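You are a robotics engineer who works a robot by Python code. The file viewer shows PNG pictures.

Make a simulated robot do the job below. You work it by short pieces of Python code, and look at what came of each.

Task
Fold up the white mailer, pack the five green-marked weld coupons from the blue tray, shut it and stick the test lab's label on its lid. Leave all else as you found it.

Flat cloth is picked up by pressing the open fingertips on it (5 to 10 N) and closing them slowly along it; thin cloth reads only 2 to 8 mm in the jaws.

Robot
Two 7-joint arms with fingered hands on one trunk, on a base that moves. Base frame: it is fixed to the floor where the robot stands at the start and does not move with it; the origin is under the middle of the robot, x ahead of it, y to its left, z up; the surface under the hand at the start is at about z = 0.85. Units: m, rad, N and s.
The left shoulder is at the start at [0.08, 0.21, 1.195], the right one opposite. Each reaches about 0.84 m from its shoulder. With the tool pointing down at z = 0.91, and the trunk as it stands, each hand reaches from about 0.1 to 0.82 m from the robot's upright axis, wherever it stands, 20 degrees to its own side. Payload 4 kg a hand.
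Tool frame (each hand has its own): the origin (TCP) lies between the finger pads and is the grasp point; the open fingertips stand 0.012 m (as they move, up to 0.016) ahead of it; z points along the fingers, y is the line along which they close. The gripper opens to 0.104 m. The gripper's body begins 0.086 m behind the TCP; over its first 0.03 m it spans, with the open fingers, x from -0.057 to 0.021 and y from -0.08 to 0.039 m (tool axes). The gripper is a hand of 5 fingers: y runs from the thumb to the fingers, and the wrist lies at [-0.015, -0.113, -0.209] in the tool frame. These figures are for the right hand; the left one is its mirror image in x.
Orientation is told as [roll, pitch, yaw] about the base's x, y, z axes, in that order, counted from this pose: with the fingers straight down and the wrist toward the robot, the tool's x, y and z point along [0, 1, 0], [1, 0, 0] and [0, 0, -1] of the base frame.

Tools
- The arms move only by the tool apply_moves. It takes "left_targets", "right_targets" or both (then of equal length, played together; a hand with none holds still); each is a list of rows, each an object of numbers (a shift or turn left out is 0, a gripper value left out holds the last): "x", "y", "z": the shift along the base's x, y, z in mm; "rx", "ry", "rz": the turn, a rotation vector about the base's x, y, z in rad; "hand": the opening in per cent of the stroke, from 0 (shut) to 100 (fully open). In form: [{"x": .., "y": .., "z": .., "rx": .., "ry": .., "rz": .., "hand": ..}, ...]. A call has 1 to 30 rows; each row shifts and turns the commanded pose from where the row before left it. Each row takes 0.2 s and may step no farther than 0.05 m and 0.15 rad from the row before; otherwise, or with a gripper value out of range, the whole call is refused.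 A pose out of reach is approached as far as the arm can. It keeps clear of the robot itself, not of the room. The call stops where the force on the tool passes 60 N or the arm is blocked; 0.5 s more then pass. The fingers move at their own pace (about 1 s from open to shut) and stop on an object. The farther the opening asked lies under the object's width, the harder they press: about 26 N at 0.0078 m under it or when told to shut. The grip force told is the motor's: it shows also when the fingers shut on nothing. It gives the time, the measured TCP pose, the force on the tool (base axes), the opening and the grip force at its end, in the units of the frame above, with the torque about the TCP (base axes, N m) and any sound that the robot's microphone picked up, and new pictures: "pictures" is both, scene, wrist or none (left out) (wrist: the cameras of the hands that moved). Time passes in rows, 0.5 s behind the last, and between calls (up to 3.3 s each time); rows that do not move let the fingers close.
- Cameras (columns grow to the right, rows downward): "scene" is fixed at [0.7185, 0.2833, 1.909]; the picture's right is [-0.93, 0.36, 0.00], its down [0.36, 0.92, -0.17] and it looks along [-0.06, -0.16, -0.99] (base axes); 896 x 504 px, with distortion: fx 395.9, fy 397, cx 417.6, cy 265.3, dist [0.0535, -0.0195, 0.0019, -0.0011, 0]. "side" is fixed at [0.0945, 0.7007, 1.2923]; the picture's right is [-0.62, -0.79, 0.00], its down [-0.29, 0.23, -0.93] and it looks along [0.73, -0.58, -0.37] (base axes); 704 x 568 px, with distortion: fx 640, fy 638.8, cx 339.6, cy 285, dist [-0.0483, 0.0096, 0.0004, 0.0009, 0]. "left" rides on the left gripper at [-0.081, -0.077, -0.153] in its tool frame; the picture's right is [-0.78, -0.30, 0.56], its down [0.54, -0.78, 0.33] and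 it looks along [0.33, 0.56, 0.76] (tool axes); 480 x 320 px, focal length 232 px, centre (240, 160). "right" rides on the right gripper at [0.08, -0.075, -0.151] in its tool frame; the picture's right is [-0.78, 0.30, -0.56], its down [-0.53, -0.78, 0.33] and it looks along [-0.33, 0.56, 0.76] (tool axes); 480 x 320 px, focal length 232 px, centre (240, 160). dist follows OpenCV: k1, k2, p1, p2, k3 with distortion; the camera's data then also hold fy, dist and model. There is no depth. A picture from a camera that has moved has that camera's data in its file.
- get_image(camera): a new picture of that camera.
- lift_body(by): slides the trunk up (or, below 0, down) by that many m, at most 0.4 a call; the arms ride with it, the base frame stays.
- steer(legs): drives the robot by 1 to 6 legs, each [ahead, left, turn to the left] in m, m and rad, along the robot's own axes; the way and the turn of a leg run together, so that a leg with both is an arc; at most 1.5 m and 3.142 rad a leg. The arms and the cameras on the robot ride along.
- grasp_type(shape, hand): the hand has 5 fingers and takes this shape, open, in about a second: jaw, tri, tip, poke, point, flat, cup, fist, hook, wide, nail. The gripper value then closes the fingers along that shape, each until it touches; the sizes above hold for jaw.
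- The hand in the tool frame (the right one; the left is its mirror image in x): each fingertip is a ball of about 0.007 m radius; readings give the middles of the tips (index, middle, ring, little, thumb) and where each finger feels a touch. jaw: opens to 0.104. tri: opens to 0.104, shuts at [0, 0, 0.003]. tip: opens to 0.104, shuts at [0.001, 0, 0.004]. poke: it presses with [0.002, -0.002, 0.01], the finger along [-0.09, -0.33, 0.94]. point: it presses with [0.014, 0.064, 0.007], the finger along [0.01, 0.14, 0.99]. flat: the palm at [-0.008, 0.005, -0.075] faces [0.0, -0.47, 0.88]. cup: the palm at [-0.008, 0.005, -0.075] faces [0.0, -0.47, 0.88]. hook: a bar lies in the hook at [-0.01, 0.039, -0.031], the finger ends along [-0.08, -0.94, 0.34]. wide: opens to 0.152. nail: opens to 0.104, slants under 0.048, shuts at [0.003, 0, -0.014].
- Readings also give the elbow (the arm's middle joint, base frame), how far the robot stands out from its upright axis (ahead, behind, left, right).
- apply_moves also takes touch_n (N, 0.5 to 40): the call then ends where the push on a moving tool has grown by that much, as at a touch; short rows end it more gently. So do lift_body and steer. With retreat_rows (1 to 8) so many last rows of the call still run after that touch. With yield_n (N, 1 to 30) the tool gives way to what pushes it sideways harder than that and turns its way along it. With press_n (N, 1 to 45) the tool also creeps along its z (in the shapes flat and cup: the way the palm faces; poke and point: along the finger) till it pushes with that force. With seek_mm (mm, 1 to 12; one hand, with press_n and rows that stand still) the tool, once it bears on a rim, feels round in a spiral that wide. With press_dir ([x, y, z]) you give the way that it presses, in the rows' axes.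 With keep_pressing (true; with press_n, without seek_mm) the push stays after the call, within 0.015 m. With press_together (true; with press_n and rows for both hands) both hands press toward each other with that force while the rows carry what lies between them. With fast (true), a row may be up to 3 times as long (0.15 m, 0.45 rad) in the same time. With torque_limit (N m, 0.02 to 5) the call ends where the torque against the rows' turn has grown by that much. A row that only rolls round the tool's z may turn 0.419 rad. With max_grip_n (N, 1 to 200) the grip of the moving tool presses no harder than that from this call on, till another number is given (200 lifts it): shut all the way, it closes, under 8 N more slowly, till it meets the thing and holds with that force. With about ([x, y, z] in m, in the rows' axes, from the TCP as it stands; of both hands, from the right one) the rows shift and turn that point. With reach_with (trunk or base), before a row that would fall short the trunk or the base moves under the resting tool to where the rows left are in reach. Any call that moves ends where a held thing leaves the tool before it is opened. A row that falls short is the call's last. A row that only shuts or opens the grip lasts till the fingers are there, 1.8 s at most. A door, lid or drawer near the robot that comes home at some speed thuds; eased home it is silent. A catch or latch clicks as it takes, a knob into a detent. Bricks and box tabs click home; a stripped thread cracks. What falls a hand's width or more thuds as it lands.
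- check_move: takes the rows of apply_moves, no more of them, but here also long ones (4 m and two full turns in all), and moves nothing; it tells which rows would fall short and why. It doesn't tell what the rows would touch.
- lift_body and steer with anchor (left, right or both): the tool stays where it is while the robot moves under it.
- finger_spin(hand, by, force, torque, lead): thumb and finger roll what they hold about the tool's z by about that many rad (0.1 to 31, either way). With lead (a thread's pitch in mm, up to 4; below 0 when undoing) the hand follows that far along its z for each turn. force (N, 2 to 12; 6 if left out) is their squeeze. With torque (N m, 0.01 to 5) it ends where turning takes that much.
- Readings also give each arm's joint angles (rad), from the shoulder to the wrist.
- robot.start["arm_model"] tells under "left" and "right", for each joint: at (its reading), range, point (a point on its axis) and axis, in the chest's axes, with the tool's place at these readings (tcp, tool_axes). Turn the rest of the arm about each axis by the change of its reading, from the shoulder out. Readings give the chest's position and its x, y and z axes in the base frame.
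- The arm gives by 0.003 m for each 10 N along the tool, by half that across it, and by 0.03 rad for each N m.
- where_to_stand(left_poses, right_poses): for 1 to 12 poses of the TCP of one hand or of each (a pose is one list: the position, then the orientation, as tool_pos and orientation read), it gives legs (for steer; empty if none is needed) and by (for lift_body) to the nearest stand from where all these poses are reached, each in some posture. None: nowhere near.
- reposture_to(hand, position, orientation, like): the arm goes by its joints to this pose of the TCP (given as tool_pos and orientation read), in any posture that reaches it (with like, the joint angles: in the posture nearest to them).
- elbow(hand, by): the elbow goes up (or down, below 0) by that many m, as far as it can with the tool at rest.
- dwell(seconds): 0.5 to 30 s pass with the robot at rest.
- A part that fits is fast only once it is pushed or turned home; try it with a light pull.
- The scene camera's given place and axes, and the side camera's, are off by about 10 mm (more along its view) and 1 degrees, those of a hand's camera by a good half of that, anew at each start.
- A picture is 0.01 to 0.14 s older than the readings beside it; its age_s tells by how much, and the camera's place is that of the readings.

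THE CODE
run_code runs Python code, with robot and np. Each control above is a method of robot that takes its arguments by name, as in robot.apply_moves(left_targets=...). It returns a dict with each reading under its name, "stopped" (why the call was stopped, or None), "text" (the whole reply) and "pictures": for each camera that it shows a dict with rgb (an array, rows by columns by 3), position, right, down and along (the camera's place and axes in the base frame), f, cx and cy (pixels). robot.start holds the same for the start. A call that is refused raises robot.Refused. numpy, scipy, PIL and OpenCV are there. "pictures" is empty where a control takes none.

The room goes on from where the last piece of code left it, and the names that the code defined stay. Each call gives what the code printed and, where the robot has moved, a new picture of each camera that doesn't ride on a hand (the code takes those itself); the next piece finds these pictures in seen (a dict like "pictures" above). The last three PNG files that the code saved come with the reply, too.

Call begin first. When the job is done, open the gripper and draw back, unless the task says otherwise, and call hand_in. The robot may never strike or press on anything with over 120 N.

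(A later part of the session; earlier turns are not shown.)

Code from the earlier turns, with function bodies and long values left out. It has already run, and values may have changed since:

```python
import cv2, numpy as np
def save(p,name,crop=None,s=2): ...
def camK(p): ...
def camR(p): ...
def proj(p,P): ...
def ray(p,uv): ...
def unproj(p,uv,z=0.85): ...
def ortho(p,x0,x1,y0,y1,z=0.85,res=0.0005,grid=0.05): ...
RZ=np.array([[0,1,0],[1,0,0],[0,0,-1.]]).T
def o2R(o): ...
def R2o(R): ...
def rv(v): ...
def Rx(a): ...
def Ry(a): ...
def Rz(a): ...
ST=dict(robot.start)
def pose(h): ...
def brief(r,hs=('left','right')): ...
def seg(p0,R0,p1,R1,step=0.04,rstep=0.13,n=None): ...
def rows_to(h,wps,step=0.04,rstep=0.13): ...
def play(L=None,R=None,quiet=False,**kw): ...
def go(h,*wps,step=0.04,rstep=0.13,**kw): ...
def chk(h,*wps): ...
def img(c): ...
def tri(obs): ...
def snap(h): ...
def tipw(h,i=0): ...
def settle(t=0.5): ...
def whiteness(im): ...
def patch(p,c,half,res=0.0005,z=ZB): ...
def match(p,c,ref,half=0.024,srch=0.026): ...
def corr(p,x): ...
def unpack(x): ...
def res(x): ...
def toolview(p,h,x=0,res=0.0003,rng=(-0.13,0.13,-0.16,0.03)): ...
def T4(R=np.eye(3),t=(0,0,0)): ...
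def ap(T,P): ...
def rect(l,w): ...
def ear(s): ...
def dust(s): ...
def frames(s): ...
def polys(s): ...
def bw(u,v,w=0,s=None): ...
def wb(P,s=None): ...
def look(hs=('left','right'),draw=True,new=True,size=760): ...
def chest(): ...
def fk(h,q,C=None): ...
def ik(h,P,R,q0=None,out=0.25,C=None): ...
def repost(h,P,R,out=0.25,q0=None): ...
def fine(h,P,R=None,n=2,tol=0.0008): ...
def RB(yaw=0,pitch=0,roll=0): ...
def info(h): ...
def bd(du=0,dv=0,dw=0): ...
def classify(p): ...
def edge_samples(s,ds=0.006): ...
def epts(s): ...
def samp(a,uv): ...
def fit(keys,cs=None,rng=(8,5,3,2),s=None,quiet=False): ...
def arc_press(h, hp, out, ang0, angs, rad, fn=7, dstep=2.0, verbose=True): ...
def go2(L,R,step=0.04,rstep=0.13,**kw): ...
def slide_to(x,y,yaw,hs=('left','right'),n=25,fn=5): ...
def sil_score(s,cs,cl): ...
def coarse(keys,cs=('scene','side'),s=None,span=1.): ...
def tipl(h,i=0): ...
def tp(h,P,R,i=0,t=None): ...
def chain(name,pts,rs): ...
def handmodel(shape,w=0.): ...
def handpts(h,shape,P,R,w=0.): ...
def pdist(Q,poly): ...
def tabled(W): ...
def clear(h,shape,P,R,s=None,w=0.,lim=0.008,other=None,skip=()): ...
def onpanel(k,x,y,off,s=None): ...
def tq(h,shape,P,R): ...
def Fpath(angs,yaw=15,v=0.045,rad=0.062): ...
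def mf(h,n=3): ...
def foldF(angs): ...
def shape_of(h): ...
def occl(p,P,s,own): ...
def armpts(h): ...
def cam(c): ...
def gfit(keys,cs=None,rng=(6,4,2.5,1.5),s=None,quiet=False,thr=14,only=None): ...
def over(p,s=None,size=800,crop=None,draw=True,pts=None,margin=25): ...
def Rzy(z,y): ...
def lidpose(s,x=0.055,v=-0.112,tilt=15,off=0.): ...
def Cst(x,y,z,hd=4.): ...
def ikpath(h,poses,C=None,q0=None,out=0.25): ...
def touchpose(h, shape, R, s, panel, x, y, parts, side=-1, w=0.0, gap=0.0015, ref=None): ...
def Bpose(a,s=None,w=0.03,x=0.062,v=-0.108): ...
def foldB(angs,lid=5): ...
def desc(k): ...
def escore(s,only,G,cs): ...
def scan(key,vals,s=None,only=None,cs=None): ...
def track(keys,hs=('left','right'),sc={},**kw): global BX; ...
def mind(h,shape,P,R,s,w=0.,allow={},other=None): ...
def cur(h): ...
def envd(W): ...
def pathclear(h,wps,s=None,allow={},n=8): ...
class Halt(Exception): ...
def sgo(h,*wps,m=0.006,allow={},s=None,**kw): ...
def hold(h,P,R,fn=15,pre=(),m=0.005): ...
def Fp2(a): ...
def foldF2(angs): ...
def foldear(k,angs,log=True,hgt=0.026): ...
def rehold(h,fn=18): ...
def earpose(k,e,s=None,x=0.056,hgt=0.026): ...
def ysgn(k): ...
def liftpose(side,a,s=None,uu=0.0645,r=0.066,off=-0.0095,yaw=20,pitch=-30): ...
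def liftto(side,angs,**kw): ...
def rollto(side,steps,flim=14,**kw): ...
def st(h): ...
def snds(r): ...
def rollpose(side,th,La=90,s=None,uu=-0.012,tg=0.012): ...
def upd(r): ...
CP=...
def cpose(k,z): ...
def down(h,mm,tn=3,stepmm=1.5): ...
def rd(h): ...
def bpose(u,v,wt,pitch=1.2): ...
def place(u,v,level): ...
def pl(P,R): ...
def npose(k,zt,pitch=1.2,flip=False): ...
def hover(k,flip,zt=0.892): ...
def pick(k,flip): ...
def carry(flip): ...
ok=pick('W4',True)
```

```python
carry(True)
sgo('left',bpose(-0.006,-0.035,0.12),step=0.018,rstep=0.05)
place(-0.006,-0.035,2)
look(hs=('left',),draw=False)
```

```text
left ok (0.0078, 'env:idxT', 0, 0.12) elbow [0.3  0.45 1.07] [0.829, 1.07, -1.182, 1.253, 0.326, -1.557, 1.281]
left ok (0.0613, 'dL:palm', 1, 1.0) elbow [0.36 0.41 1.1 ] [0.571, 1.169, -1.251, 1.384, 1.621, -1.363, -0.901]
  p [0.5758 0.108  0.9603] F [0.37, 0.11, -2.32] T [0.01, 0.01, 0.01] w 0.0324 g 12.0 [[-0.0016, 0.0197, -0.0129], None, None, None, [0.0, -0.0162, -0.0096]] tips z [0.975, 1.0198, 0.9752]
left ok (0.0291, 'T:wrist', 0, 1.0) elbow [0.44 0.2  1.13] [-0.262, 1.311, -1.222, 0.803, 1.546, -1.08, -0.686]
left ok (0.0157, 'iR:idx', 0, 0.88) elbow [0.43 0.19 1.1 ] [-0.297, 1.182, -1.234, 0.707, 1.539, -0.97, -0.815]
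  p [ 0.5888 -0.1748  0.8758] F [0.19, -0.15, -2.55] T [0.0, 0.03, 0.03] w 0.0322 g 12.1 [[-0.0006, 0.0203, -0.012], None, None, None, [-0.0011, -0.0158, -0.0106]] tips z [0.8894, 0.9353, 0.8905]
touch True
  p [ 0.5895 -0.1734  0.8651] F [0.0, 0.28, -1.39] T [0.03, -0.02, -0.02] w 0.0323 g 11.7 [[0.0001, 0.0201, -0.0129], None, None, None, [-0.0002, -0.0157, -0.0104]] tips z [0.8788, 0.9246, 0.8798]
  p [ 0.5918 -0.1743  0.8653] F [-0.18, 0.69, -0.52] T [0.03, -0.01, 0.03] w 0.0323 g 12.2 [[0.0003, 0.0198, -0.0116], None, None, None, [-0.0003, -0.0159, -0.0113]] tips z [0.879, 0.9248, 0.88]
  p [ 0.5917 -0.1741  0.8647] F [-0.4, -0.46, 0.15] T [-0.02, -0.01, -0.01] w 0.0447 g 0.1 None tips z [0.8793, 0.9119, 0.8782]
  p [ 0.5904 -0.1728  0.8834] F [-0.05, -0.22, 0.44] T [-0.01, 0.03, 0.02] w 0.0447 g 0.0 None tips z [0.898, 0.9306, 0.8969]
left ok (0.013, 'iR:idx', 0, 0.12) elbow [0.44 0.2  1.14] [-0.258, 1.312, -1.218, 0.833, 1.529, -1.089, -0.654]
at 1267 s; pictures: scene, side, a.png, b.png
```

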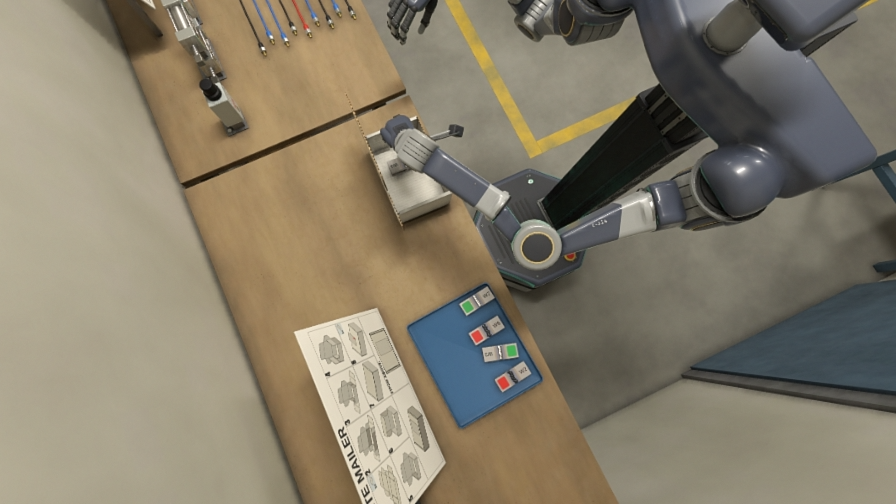

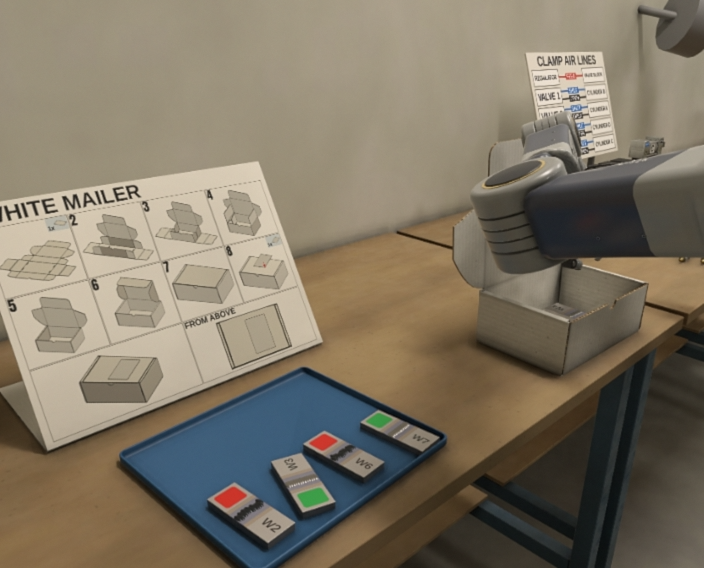

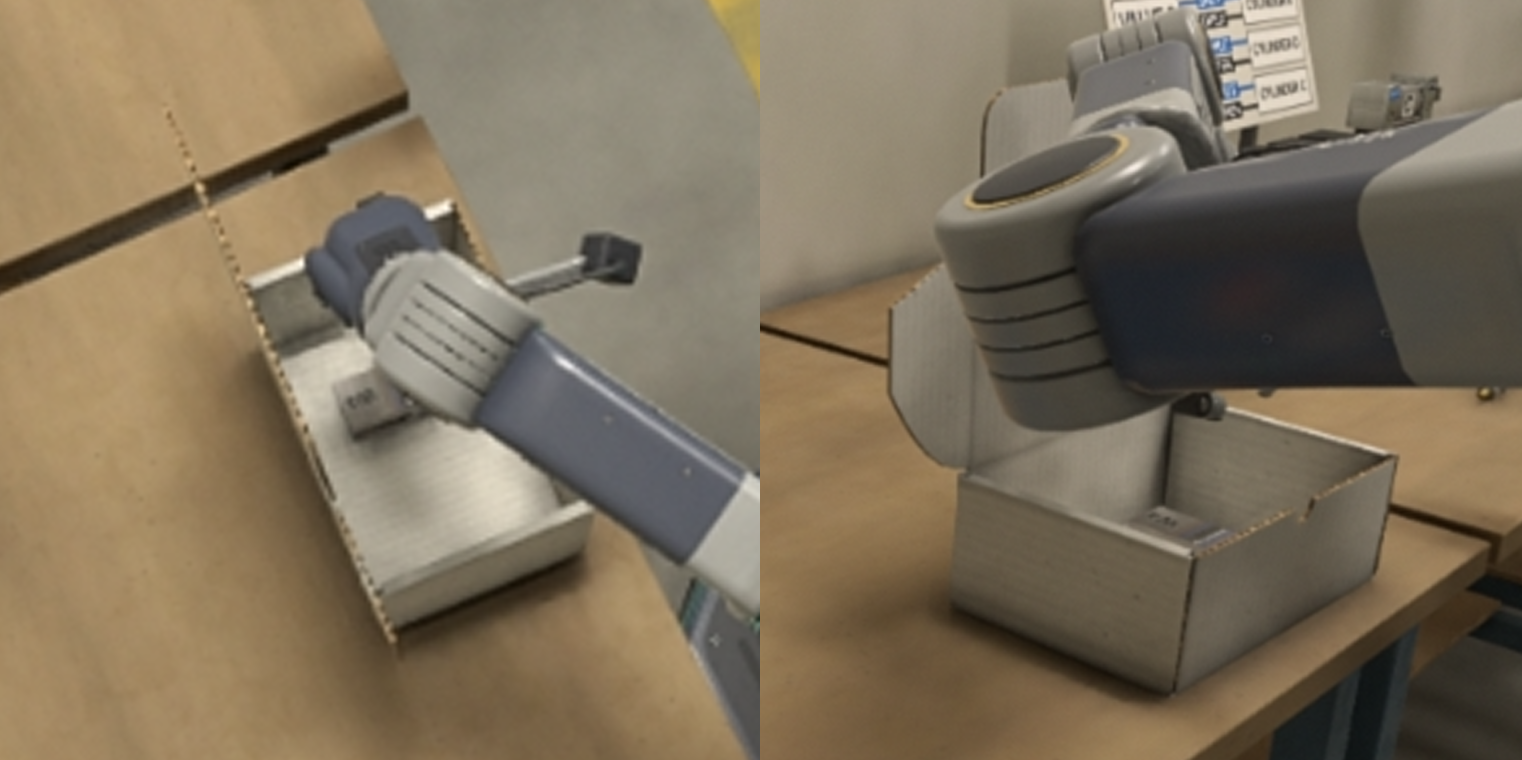

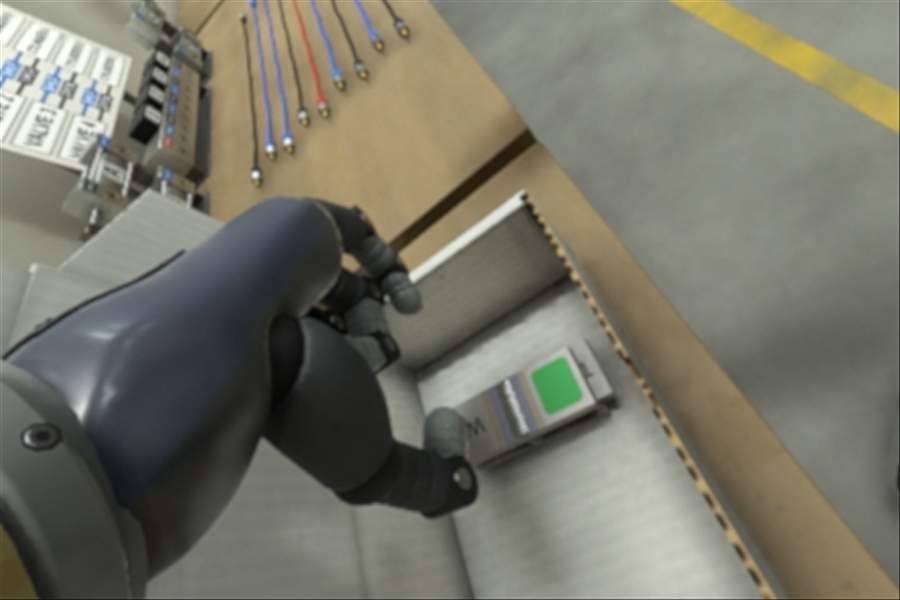

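```python
sgo('left',bpose(-0.01,0.25,0.125),(np.array([0.547,0.253,0.95]),Rz(11)@RZ))
upd(robot.grasp_type(shape='tri',hand='left')); upd(robot.apply_moves(left_targets=[{'hand':0.04/0.104*100}]))
R=Rz(11)@Ry(-1.2)@RZ; P=np.array([0.5466,0.2532,0.886])
go('left',(P,R),quiet=True); fine('left',P,R)
r=down('left',16); rd('left')
r=upd(robot.apply_moves(left_targets=[{'z':0.}]*4,press_n=7,press_dir=[0,0,-1])); rd('left')
d=Rz(11)@np.array([1.2,1.5,0])
r=upd(robot.apply_moves(left_targets=[dict(x=float(d[0]),y=float(d[1]))]*10,press_n=7,press_dir=[0,0,-1])); rd('left')
W1=cam('left'); save(W1,'c.png',None,2); save(cam('side'),'b.png',(280,340,480,490),5)
```

```text
left ok (0.0337, 'sL:idxT', 0, 0.62) elbow [0.25 0.45 1.03] [1.004, 0.901, -1.395, 2.021, 0.48, -1.567, 0.857]
  p [0.549  0.2535 0.8754] F [-0.29, -0.49, 1.53] T [-0.04, 0.03, 0.02] w 0.0389 g 0.1 [None, None, None, None, [-0.0038, -0.0318, 0.012]] tips z [0.8716, 0.8717, 0.8717]
  p [0.5472 0.2527 0.875 ] F [-0.01, 0.38, 8.39] T [-0.07, 0.22, 0.02] w 0.0405 g 0.0 [None, None, None, None, [-0.0046, -0.0307, 0.0122]] tips z [0.8712, 0.8712, 0.8715]
  p [0.556  0.2689 0.8751] F [-0.92, -0.99, 6.31] T [-0.06, 0.22, 0.02] w 0.0394 g 0.0 [None, None, None, None, [-0.0036, -0.0313, 0.0116]] tips z [0.8712, 0.8713, 0.8714]
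at 1285 s; pictures: scene, side, c.png, b.png
```

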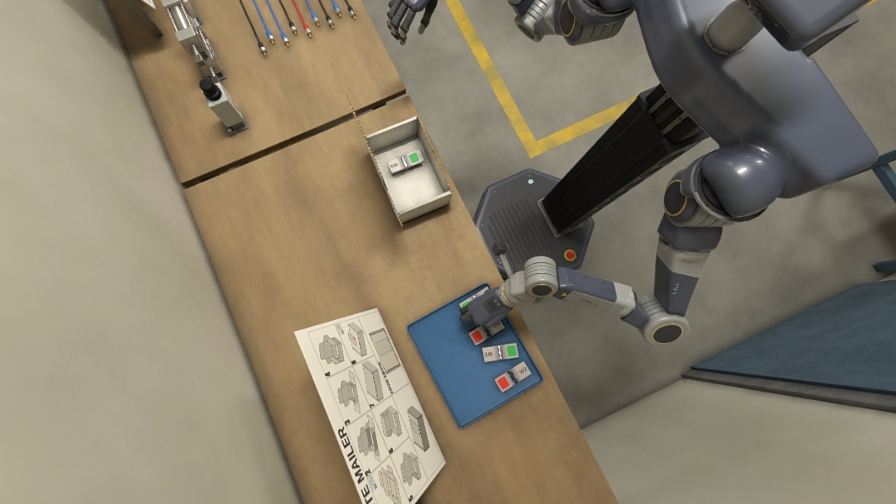

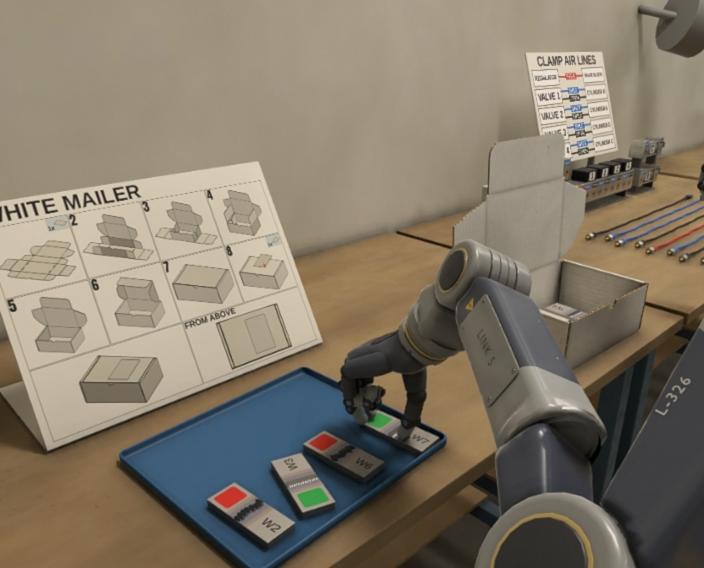

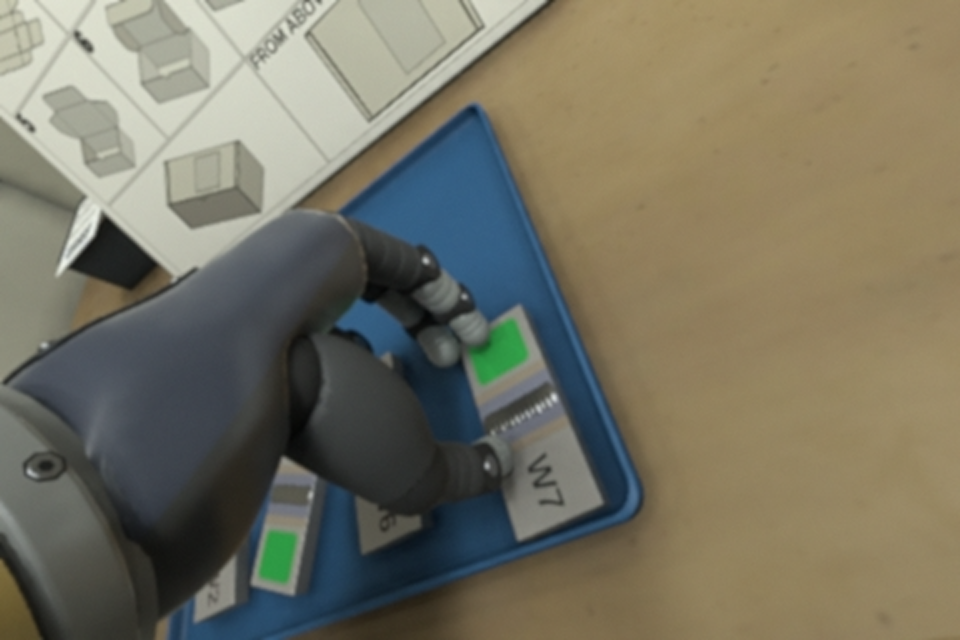

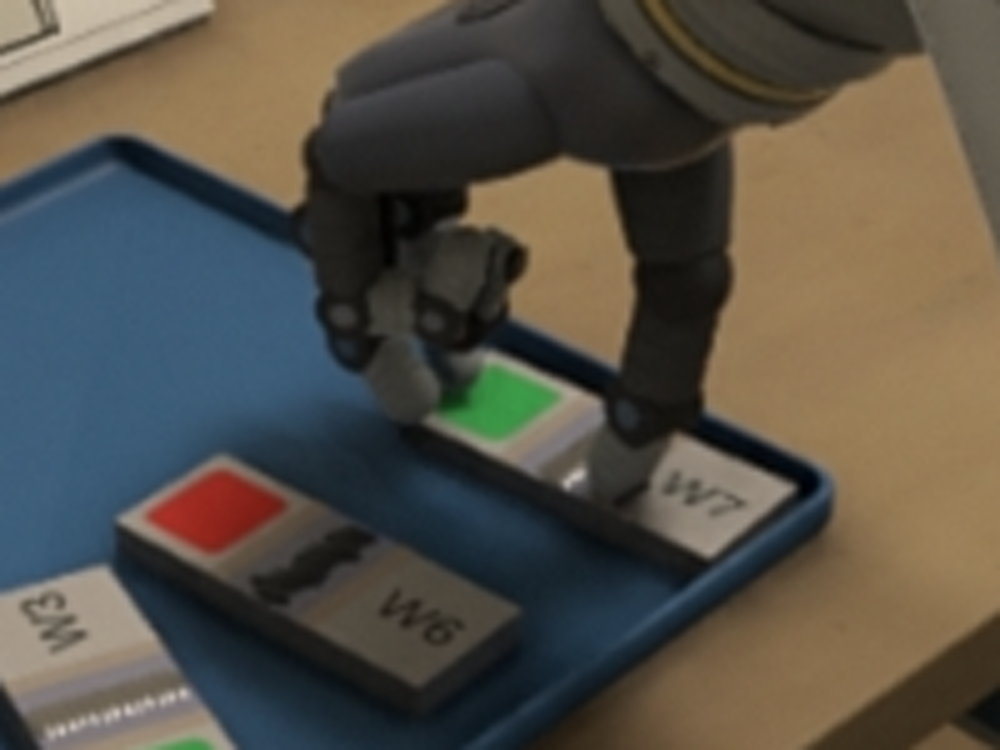

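```python
p,R=pose('left'); go('left',(p+[0,0,0.05],None),quiet=True)
upd(robot.grasp_type(shape='flat',hand='left')); settle(); print(ST['left_fingertips'])
R=Rz(11)@Ry(-3)@RZ; tm=(tipl('left',0)+tipl('left',1))/2
c=np.array([0.5466,0.2532,0.883])+Rz(11)@np.array([0.022,0,0])
P=c-R@tm
print(P,chk('left',(P+[0,0,0.04],R),(P,R),(P+[0.11,0.04,-0.012],R)).split('\n')[0])
n,W,rr=handpts('left','flat',P-[0,0,0.012],R); i=np.argsort(W[:,2]-rr)[:12]; print([(n[j],round(W[j,2]-rr[j],3)) for j in i])
go('left',(P+[0,0,0.04],R),(P,R),quiet=True); fine('left',P,R)
r=down('left',18); rd('left')
r=upd(robot.apply_moves(left_targets=[{'z':0.}]*4,press_n=7,press_dir=[0,0,-1])); rd('left')
d=Rz(11)@np.array([1.0,0.8,0])
r=upd(robot.apply_moves(left_targets=[dict(x=float(d[0]),y=float(d[1]))]*10,press_n=7,press_dir=[0,0,-1])); print(r['left_contact_force']); rd('left')
W1=cam('left'); save(W1,'c.png',None,2); save(cam('side'),'b.png',(280,340,480,490),5)
```

```text
[[-0.0123, 0.0961, -0.0238], [0.0114, 0.1056, -0.0196], [0.0324, 0.098, -0.0241], [0.0556, 0.0748, -0.0359], [-0.0415, 0.0561, -0.0472]]
[0.47036333 0.23883951 0.85605166] every row is in reach
[(np.str_('idxT'), np.float64(0.861)), (np.str_('midT'), np.float64(0.862)), (np.str_('ringT'), np.float64(0.866)), (np.str_('midT'), np.float64(0.866)), (np.str_('idxT'), np.float64(0.867)), (np.str_('midT'), np.float64(0.871)), (np.str_('idx'), np.float64(0.872)), (np.str_('ringT'), np.float64(0.873)), (np.str_('idxT'), np.float64(0.873)), (np.str_('mid'), np.float64(0.875)), (np.str_('midT'), np.float64(0.876)), (np.str_('idx'), np.float64(0.876))]
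  p [0.4716 0.2371 0.8418] F [-0.49, 0.14, 1.88] T [0.07, -0.16, 0.01] w 0.0000 g 0.2 [None, [0.0107, 0.1054, -0.0139], None, None, None] tips z [0.8715, 0.869, 0.8915]
  p [0.4717 0.2382 0.8406] F [-1.71, 0.11, 4.46] T [0.16, -0.49, 0.04] w 0.0000 g 0.1 [None, [0.0103, 0.1069, -0.0141], None, None, None] tips z [0.871, 0.8687, 0.8906]
[-1.6, -1.7, 6.2]
  p [0.4802 0.2455 0.8389] F [-0.22, -2.09, 6.4] T [0.22, -0.7, -0.2] w 0.0000 g 0.1 [None, [0.0113, 0.107, -0.0159], None, None, None] tips z [0.8699, 0.8676, 0.8893]
at 1300 s; pictures: scene, side, c.png, b.png
```

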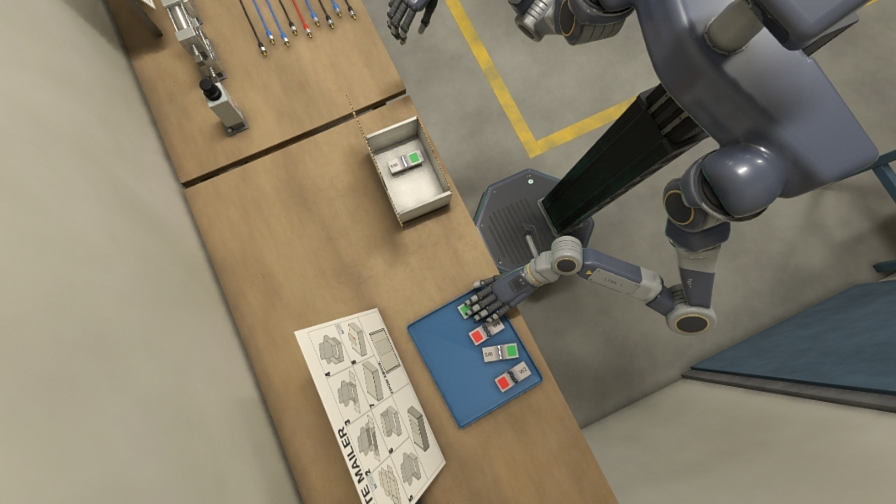

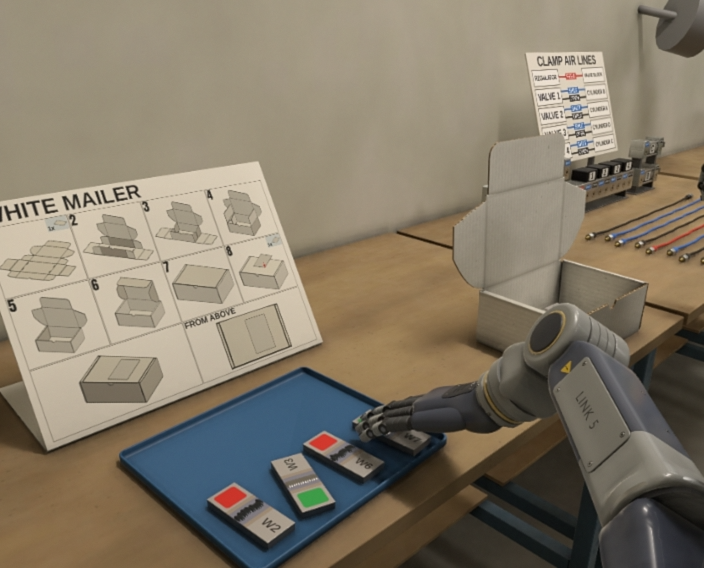

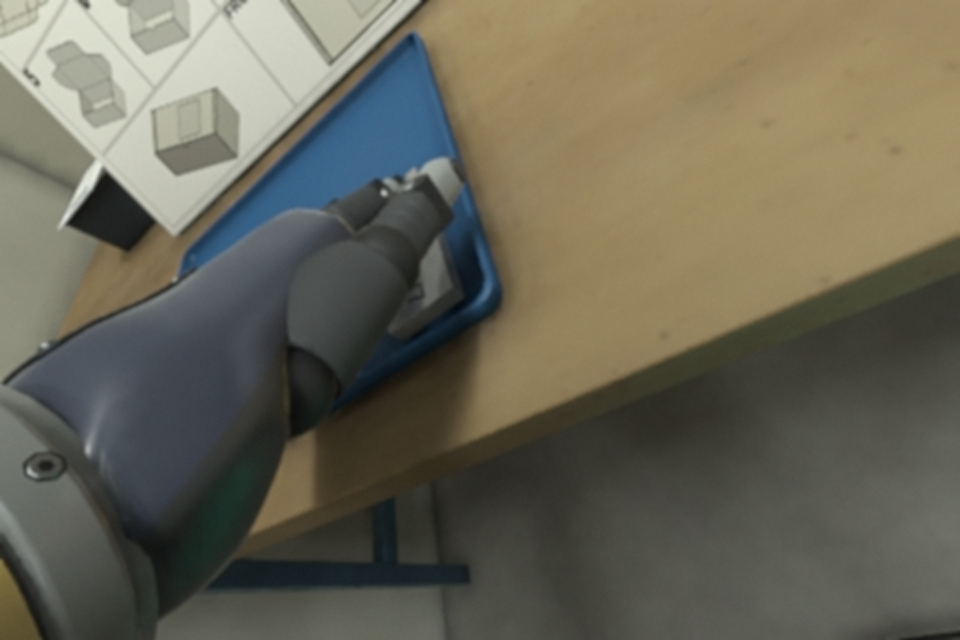

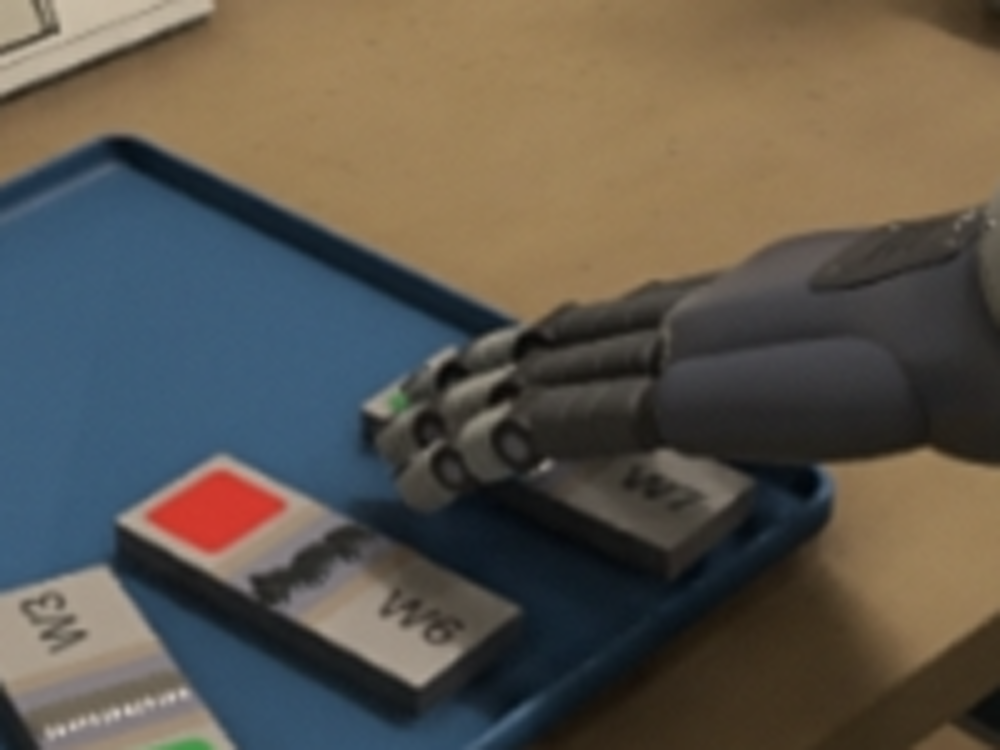

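```python
d=Rz(19)@np.array([3.3,0,0])
for i in range(2):
    r=upd(robot.apply_moves(left_targets=[dict(x=float(d[0]),y=float(d[1]))]*15,press_n=6.5,press_dir=[0,0,-1])); print(r['stopped']); rd('left')
p,R=pose('left'); go('left',(p+[0,0,0.015],None),(p+[-0.06,-0.08,0.09],None),quiet=True)
S=cam('scene'); D=cam('side')
save(np.hstack([ortho(S,0.45,0.77,0.19,0.55,0.863,0.0005,0.05),ortho(D,0.45,0.77,0.19,0.55,0.863,0.0005,0.05)]),'a.png',None,1)
```

```text
None
  p [0.5246 0.2627 0.8404] F [-2.1, -0.63, 5.66] T [0.22, -0.61, -0.03] w 0.0000 g 0.0 [None, [0.0106, 0.1058, -0.0154], None, None, None] tips z [0.8711, 0.8688, 0.8906]
None
  p [0.5724 0.2799 0.8399] F [-1.73, -0.88, 6.29] T [0.23, -0.67, -0.05] w 0.0000 g 0.0 [None, [0.0108, 0.1056, -0.015], None, None, None] tips z [0.8711, 0.8682, 0.8904]
at 1309 s; pictures: scene, side, a.png
```

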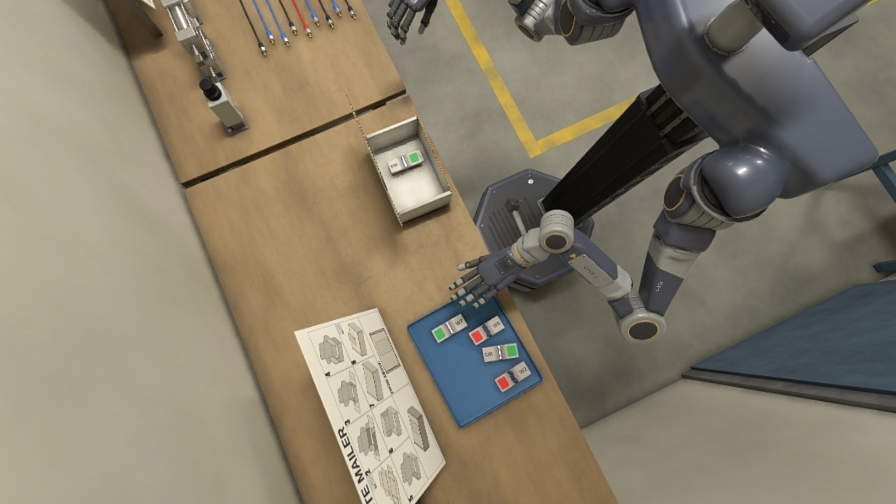

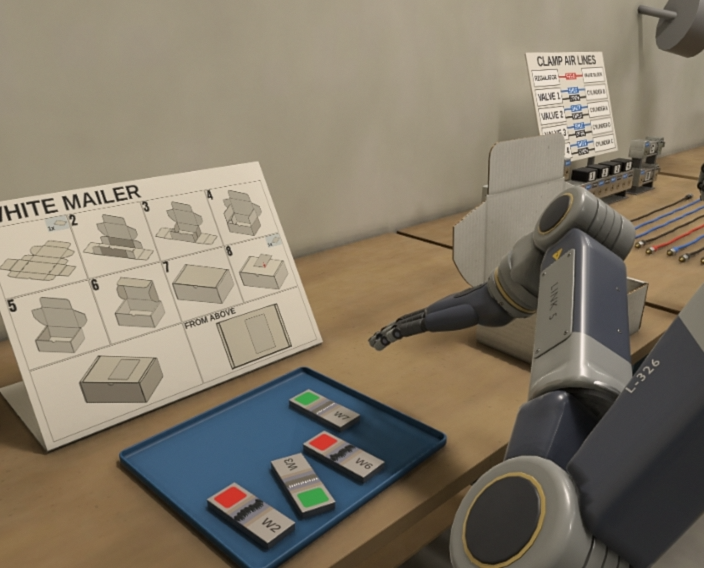

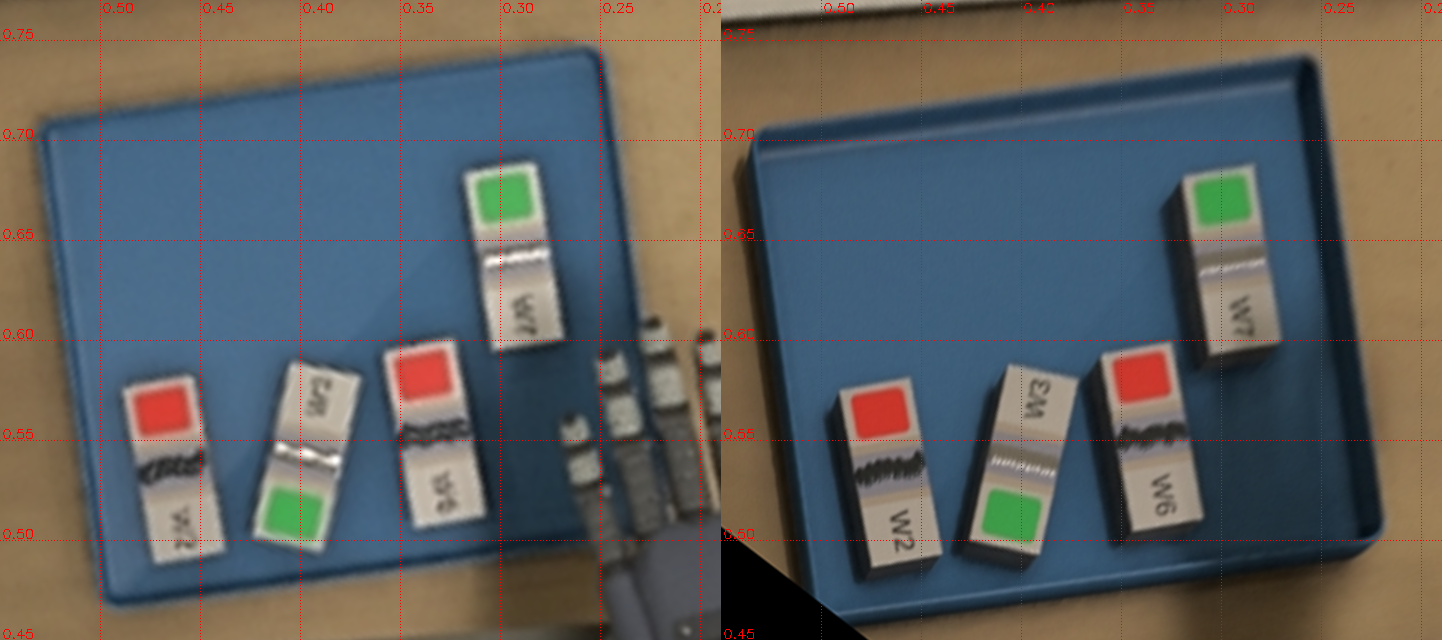

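```python
CP['W7']=(0.641,0.2945,9.2)
R=Rz(-12)@Ry(-1)@RZ; tm=tipl('left',1)
c=np.array([0.5414,0.3968,0.881])+Rz(-12.3)@np.array([0.028,0,0])
P=c-R@tm
sgo('left',(P+[0,0,0.07],R),(P,R),m=0.002); fine('left',P,R)
r=down('left',18); rd('left')
r=upd(robot.apply_moves(left_targets=[{'z':0.}]*4,press_n=6.5,press_dir=[0,0,-1])); rd('left')
for hd in (-8,12):
    d=Rz(hd)@np.array([3.6,0,0])
    r=upd(robot.apply_moves(left_targets=[dict(x=float(d[0]),y=float(d[1]))]*15,press_n=6.5,press_dir=[0,0,-1])); print(r['stopped']); rd('left')
p,R=pose('left'); go('left',(p+[0,0,0.015],None),(p+[-0.06,-0.2,0.1],None),quiet=True)
S=cam('scene'); D=cam('side')
save(np.hstack([ortho(S,0.45,0.77,0.19,0.55,0.863,0.0005,0.05),ortho(D,0.45,0.77,0.19,0.55,0.863,0.0005,0.05)]),'a.png',None,1)
```

```text
left ok (0.0063, 'env:midT', 1, 1.0) elbow [0.05 0.47 1.06] [1.857, 0.997, -1.799, 1.874, 1.103, -0.899, -0.239]
  p [0.4675 0.4011 0.8444] F [0.27, -0.51, 2.54] T [-0.01, -0.31, -0.05] w 0.0000 g 0.1 [None, [0.0111, 0.1073, -0.0151], None, None, None] tips z [0.8706, 0.8674, 0.892]
  p [0.4674 0.403  0.8424] F [0.14, 0.28, 5.43] T [-0.04, -0.57, 0.01] w 0.0000 g 0.1 [None, [0.0108, 0.107, -0.0159], None, None, None] tips z [0.8699, 0.866, 0.8908]
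None
  p [0.5215 0.3939 0.8425] F [-1.92, 0.59, 5.93] T [-0.12, -0.76, -0.01] w 0.0000 g 0.1 [None, [0.0107, 0.1067, -0.0142], None, None, None] tips z [0.8702, 0.8652, 0.8909]
None
  p [0.5724 0.4049 0.8353] F [-1.86, -0.08, 4.39] T [-0.03, -0.49, -0.04] w 0.0000 g 0.1 [None, [0.011, 0.1059, -0.0158], None, None, None] tips z [0.8614, 0.859, 0.8831]
at 1329 s; pictures: scene, side, a.png
```

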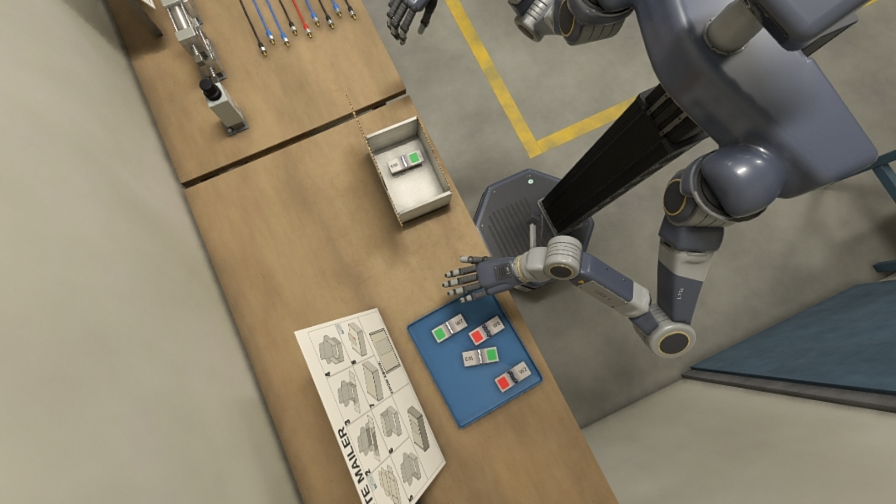

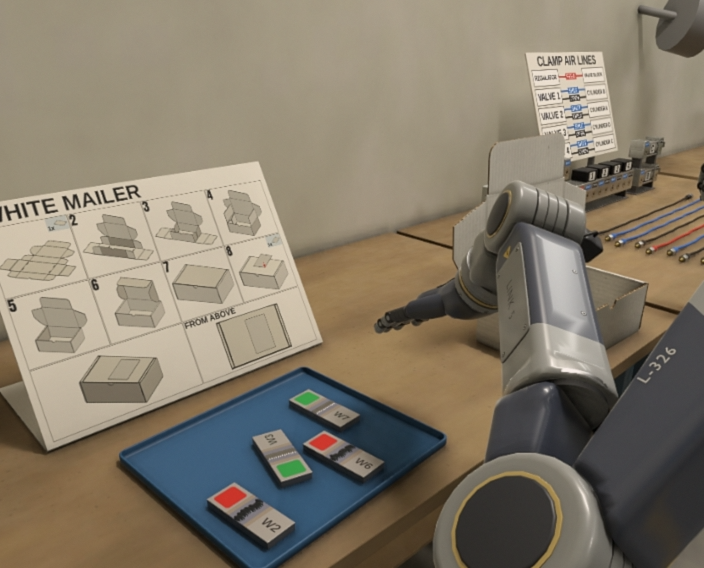

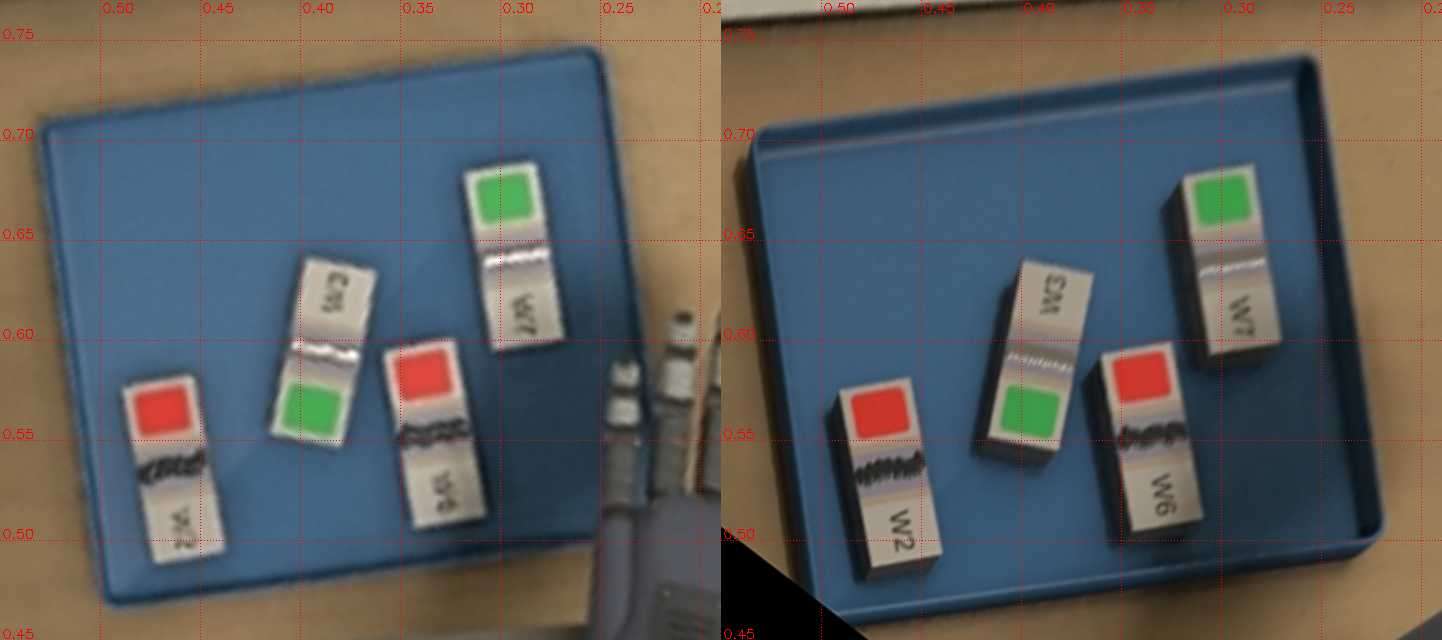

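```python
R=Rz(-8)@Ry(-1)@RZ; tm=tipl('left',1)
c=np.array([0.594,0.3885,0.881])+Rz(-11.5)@np.array([0.016,0,0])
P=c-R@tm
sgo('left',(P+[0,0,0.07],R),(P,R),m=0.002); fine('left',P,R)
r=down('left',18); rd('left')
r=upd(robot.apply_moves(left_targets=[{'z':0.}]*4,press_n=7,press_dir=[0,0,-1])); rd('left')
d=Rz(10)@np.array([2.6,0,0])
r=upd(robot.apply_moves(left_targets=[dict(x=float(d[0]),y=float(d[1]))]*20,press_n=7,press_dir=[0,0,-1])); print(r['stopped']); rd('left')
p,R=pose('left'); go('left',(p+[0,0,0.015],None),(p+[-0.06,-0.2,0.1],None),quiet=True)
S=cam('scene'); D=cam('side')
save(np.hstack([ortho(S,0.45,0.77,0.19,0.55,0.863,0.0005,0.05),ortho(D,0.45,0.77,0.19,0.55,0.863,0.0005,0.05)]),'a.png',None,1)
```

```text
left ok (0.0058, 'env:midT', 1, 1.0) elbow [0.09 0.46 1.03] [1.684, 0.888, -1.693, 1.82, 0.918, -0.974, -0.061]
  p [0.503  0.3881 0.8431] F [-0.4, -0.18, 2.57] T [0.0, -0.33, -0.07] w 0.0000 g 0.0 [None, [0.0105, 0.1077, -0.0153], None, None, None] tips z [0.8692, 0.8676, 0.8911]
  p [0.5035 0.3882 0.8422] F [-1.2, -0.13, 5.74] T [-0.03, -0.65, -0.01] w 0.0000 g 0.0 [None, [0.0116, 0.1072, -0.0161], None, None, None] tips z [0.8697, 0.8667, 0.8909]
None
  p [0.5545 0.3958 0.8439] F [-2.13, 0.0, 6.5] T [-0.02, -0.77, -0.04] w 0.0000 g 0.1 [None, [0.0105, 0.1056, -0.0147], None, None, None] tips z [0.8718, 0.8694, 0.8929]
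at 1345 s; pictures: scene, side, a.png
```

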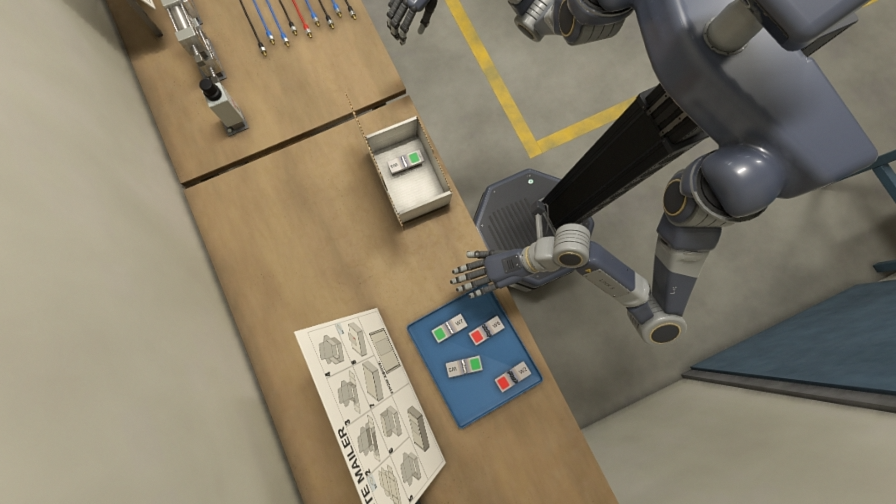

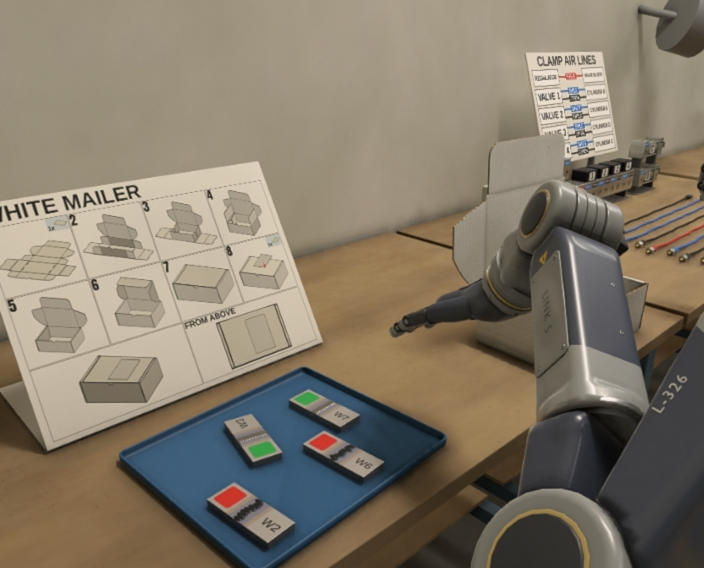

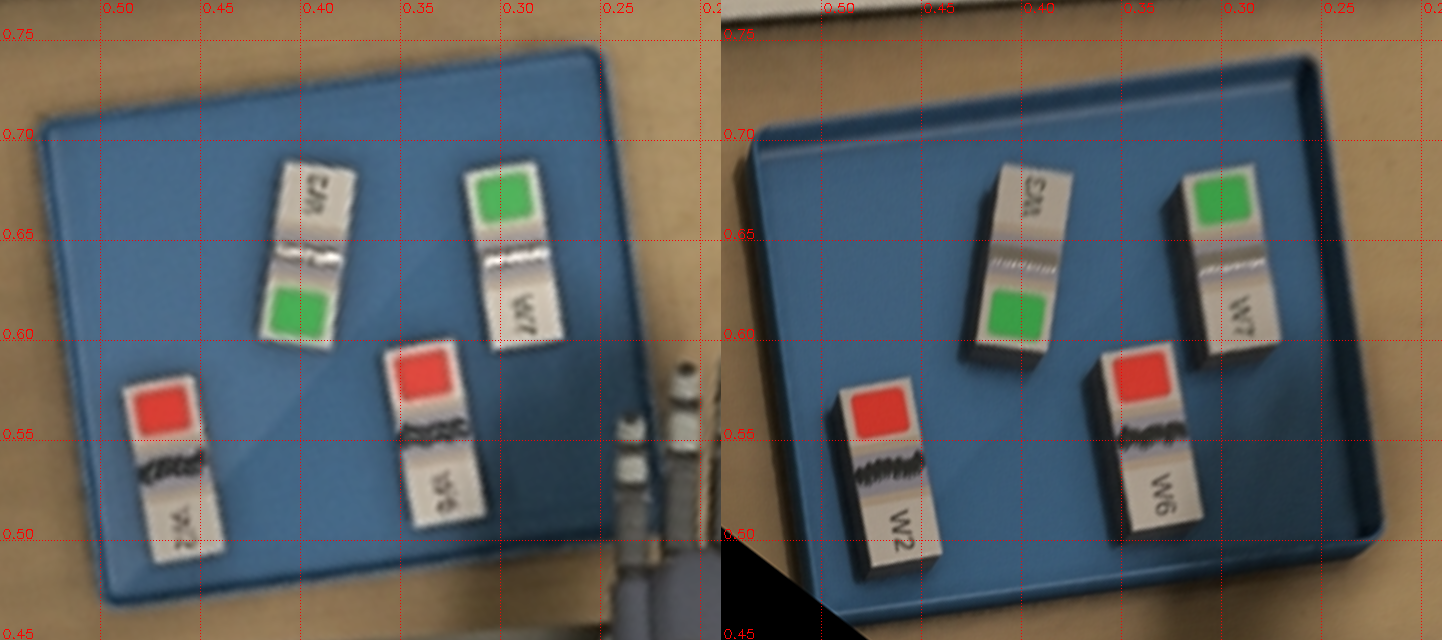

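```python
CP['W3']=(0.642,0.3968,-8.3)
upd(robot.grasp_type(shape='nail',hand='left')); upd(robot.apply_moves(left_targets=[{'hand':0.046/0.104*100}]))
p,R=pose('left'); sgo('left',([0.55,0.27,0.98],Rz(-40)@RZ))
print(chk('left',npose('W7',0.96),npose('W7',0.86)).split('\n')[0], clear('left','nail',*bpose(-0.004,0.041,0.0105),w=0.047,lim=0.012))
hover('W7',False)
ok=pick('W7',False); print(ok)
if ok:
    carry(False)
    sgo('left',bpose(-0.004,0.041,0.12),step=0.018,rstep=0.05)
    place(-0.004,0.041,0)
    look(hs=('left',),draw=False)
```

```text
left ok (0.0808, 'env:thumbT', 0, 0.12) elbow [0.23 0.49 1.08] [1.133, 1.079, -1.26, 1.784, 1.293, -1.316, -0.264]
every row is in reach base:thumbT+1,idxT+1,thumb+5 eFL:thumb+11 eBL:thumb+11 L:wrist+11 sL:wrist+9 iL:thumb+5,thumbT+6,wrist+9 table:thumbT+3,idxT+4,thumb+8
left ok (0.0169, 'env:thumbT', 1, 1.0) elbow [0.33 0.43 1.08] [0.695, 1.124, -1.182, 0.848, 1.649, -1.438, -1.45]
touch True
  p [0.6412 0.2956 0.8486] F [0.33, -0.04, 0.03] T [-0.02, 0.0, -0.01] w 0.0458 g 0.2 None tips z [0.8631, 0.8959, 0.863]
  p [0.6413 0.2951 0.8482] F [0.53, 0.11, 3.34] T [0.09, 0.02, -0.03] w 0.0456 g 0.0 [None, None, None, None, [0.002, -0.0242, -0.0062]] tips z [0.8626, 0.8955, 0.8627]
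None
  p [0.6411 0.2948 0.8469] F [0.83, 0.9, 3.59] T [0.05, 0.02, 0.0] w 0.0307 g 12.0 [[-0.001, 0.0167, -0.0115], None, None, None, [0.0001, -0.0196, -0.0102]] tips z [0.8621, 0.905, 0.861]
None
  p [0.6427 0.2969 0.8619] F [0.29, 0.28, -2.07] T [0.01, -0.02, -0.02] w 0.0300 g 12.0 [[-0.0005, 0.0173, -0.011], None, None, None, [-0.0004, -0.0191, -0.0112]] tips z [0.8751, 0.9206, 0.876]
True
left ok (0.0088, 'env:idxT', 0, 0.12) elbow [0.34 0.44 1.11] [0.714, 1.194, -1.178, 0.904, 1.686, -1.491, -1.375]
left ok (0.0613, 'dL:palm', 0, 1.0) elbow [0.36 0.41 1.09] [0.564, 1.14, -1.227, 1.382, 1.59, -1.381, -0.911]
  p [0.5756 0.1086 0.9582] F [0.14, 0.03, -2.44] T [0.01, 0.01, -0.03] w 0.0300 g 12.0 [[-0.0006, 0.017, -0.0114], None, None, None, [-0.001, -0.0191, -0.0109]] tips z [0.9713, 1.017, 0.9723]
left ok (0.0292, 'sL:thumbT', 0, 0.75) elbow [0.43 0.27 1.12] [-0.021, 1.246, -1.225, 1.031, 1.532, -1.148, -0.712]
left ok (0.0111, 'iL:thumb', 0, 0.88) elbow [0.41 0.26 1.07] [-0.049, 1.075, -1.265, 0.922, 1.48, -1.007, -0.848]
  p [ 0.5883 -0.0987  0.8573] F [0.21, -0.21, -2.81] T [-0.01, 0.0, 0.03] w 0.0294 g 12.5 [[-0.0005, 0.0174, -0.0107], None, None, None, [-0.0011, -0.0197, -0.0102]] tips z [0.8706, 0.916, 0.8716]
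touch True
  p [ 0.5867 -0.0992  0.8471] F [0.07, -0.01, -2.04] T [0.01, 0.0, -0.04] w 0.0297 g 12.2 [[-0.0008, 0.0179, -0.0106], None, None, None, [0.0001, -0.0177, -0.011]] tips z [0.8604, 0.9058, 0.8618]
  p [ 0.5867 -0.0992  0.8471] F [1.09, -0.09, -0.95] T [-0.01, 0.01, 0.01] w 0.0297 g 12.0 [[-0.0005, 0.018, -0.0109], None, None, None, [-0.0002, -0.0172, -0.011]] tips z [0.8604, 0.9058, 0.8618]
  p [ 0.5855 -0.1003  0.8483] F [1.24, -1.31, 3.37] T [0.13, 0.01, -0.03] w 0.0479 g 0.0 [None, None, None, None, [0.0023, -0.0285, -0.0051]] tips z [0.8628, 0.8958, 0.8614]
  p [ 0.589  -0.1001  0.8666] F [-0.28, 0.06, -0.04] T [0.04, -0.01, 0.0] w 0.0474 g 0.0 None tips z [0.8811, 0.9141, 0.8801]
left ok (0.0052, 'iL:thumb', 0, 0.5) elbow [0.43 0.27 1.12] [-0.012, 1.227, -1.206, 1.08, 1.492, -1.164, -0.667]
at 1388 s; pictures: scene, side, c.png, a.png, b.png
```

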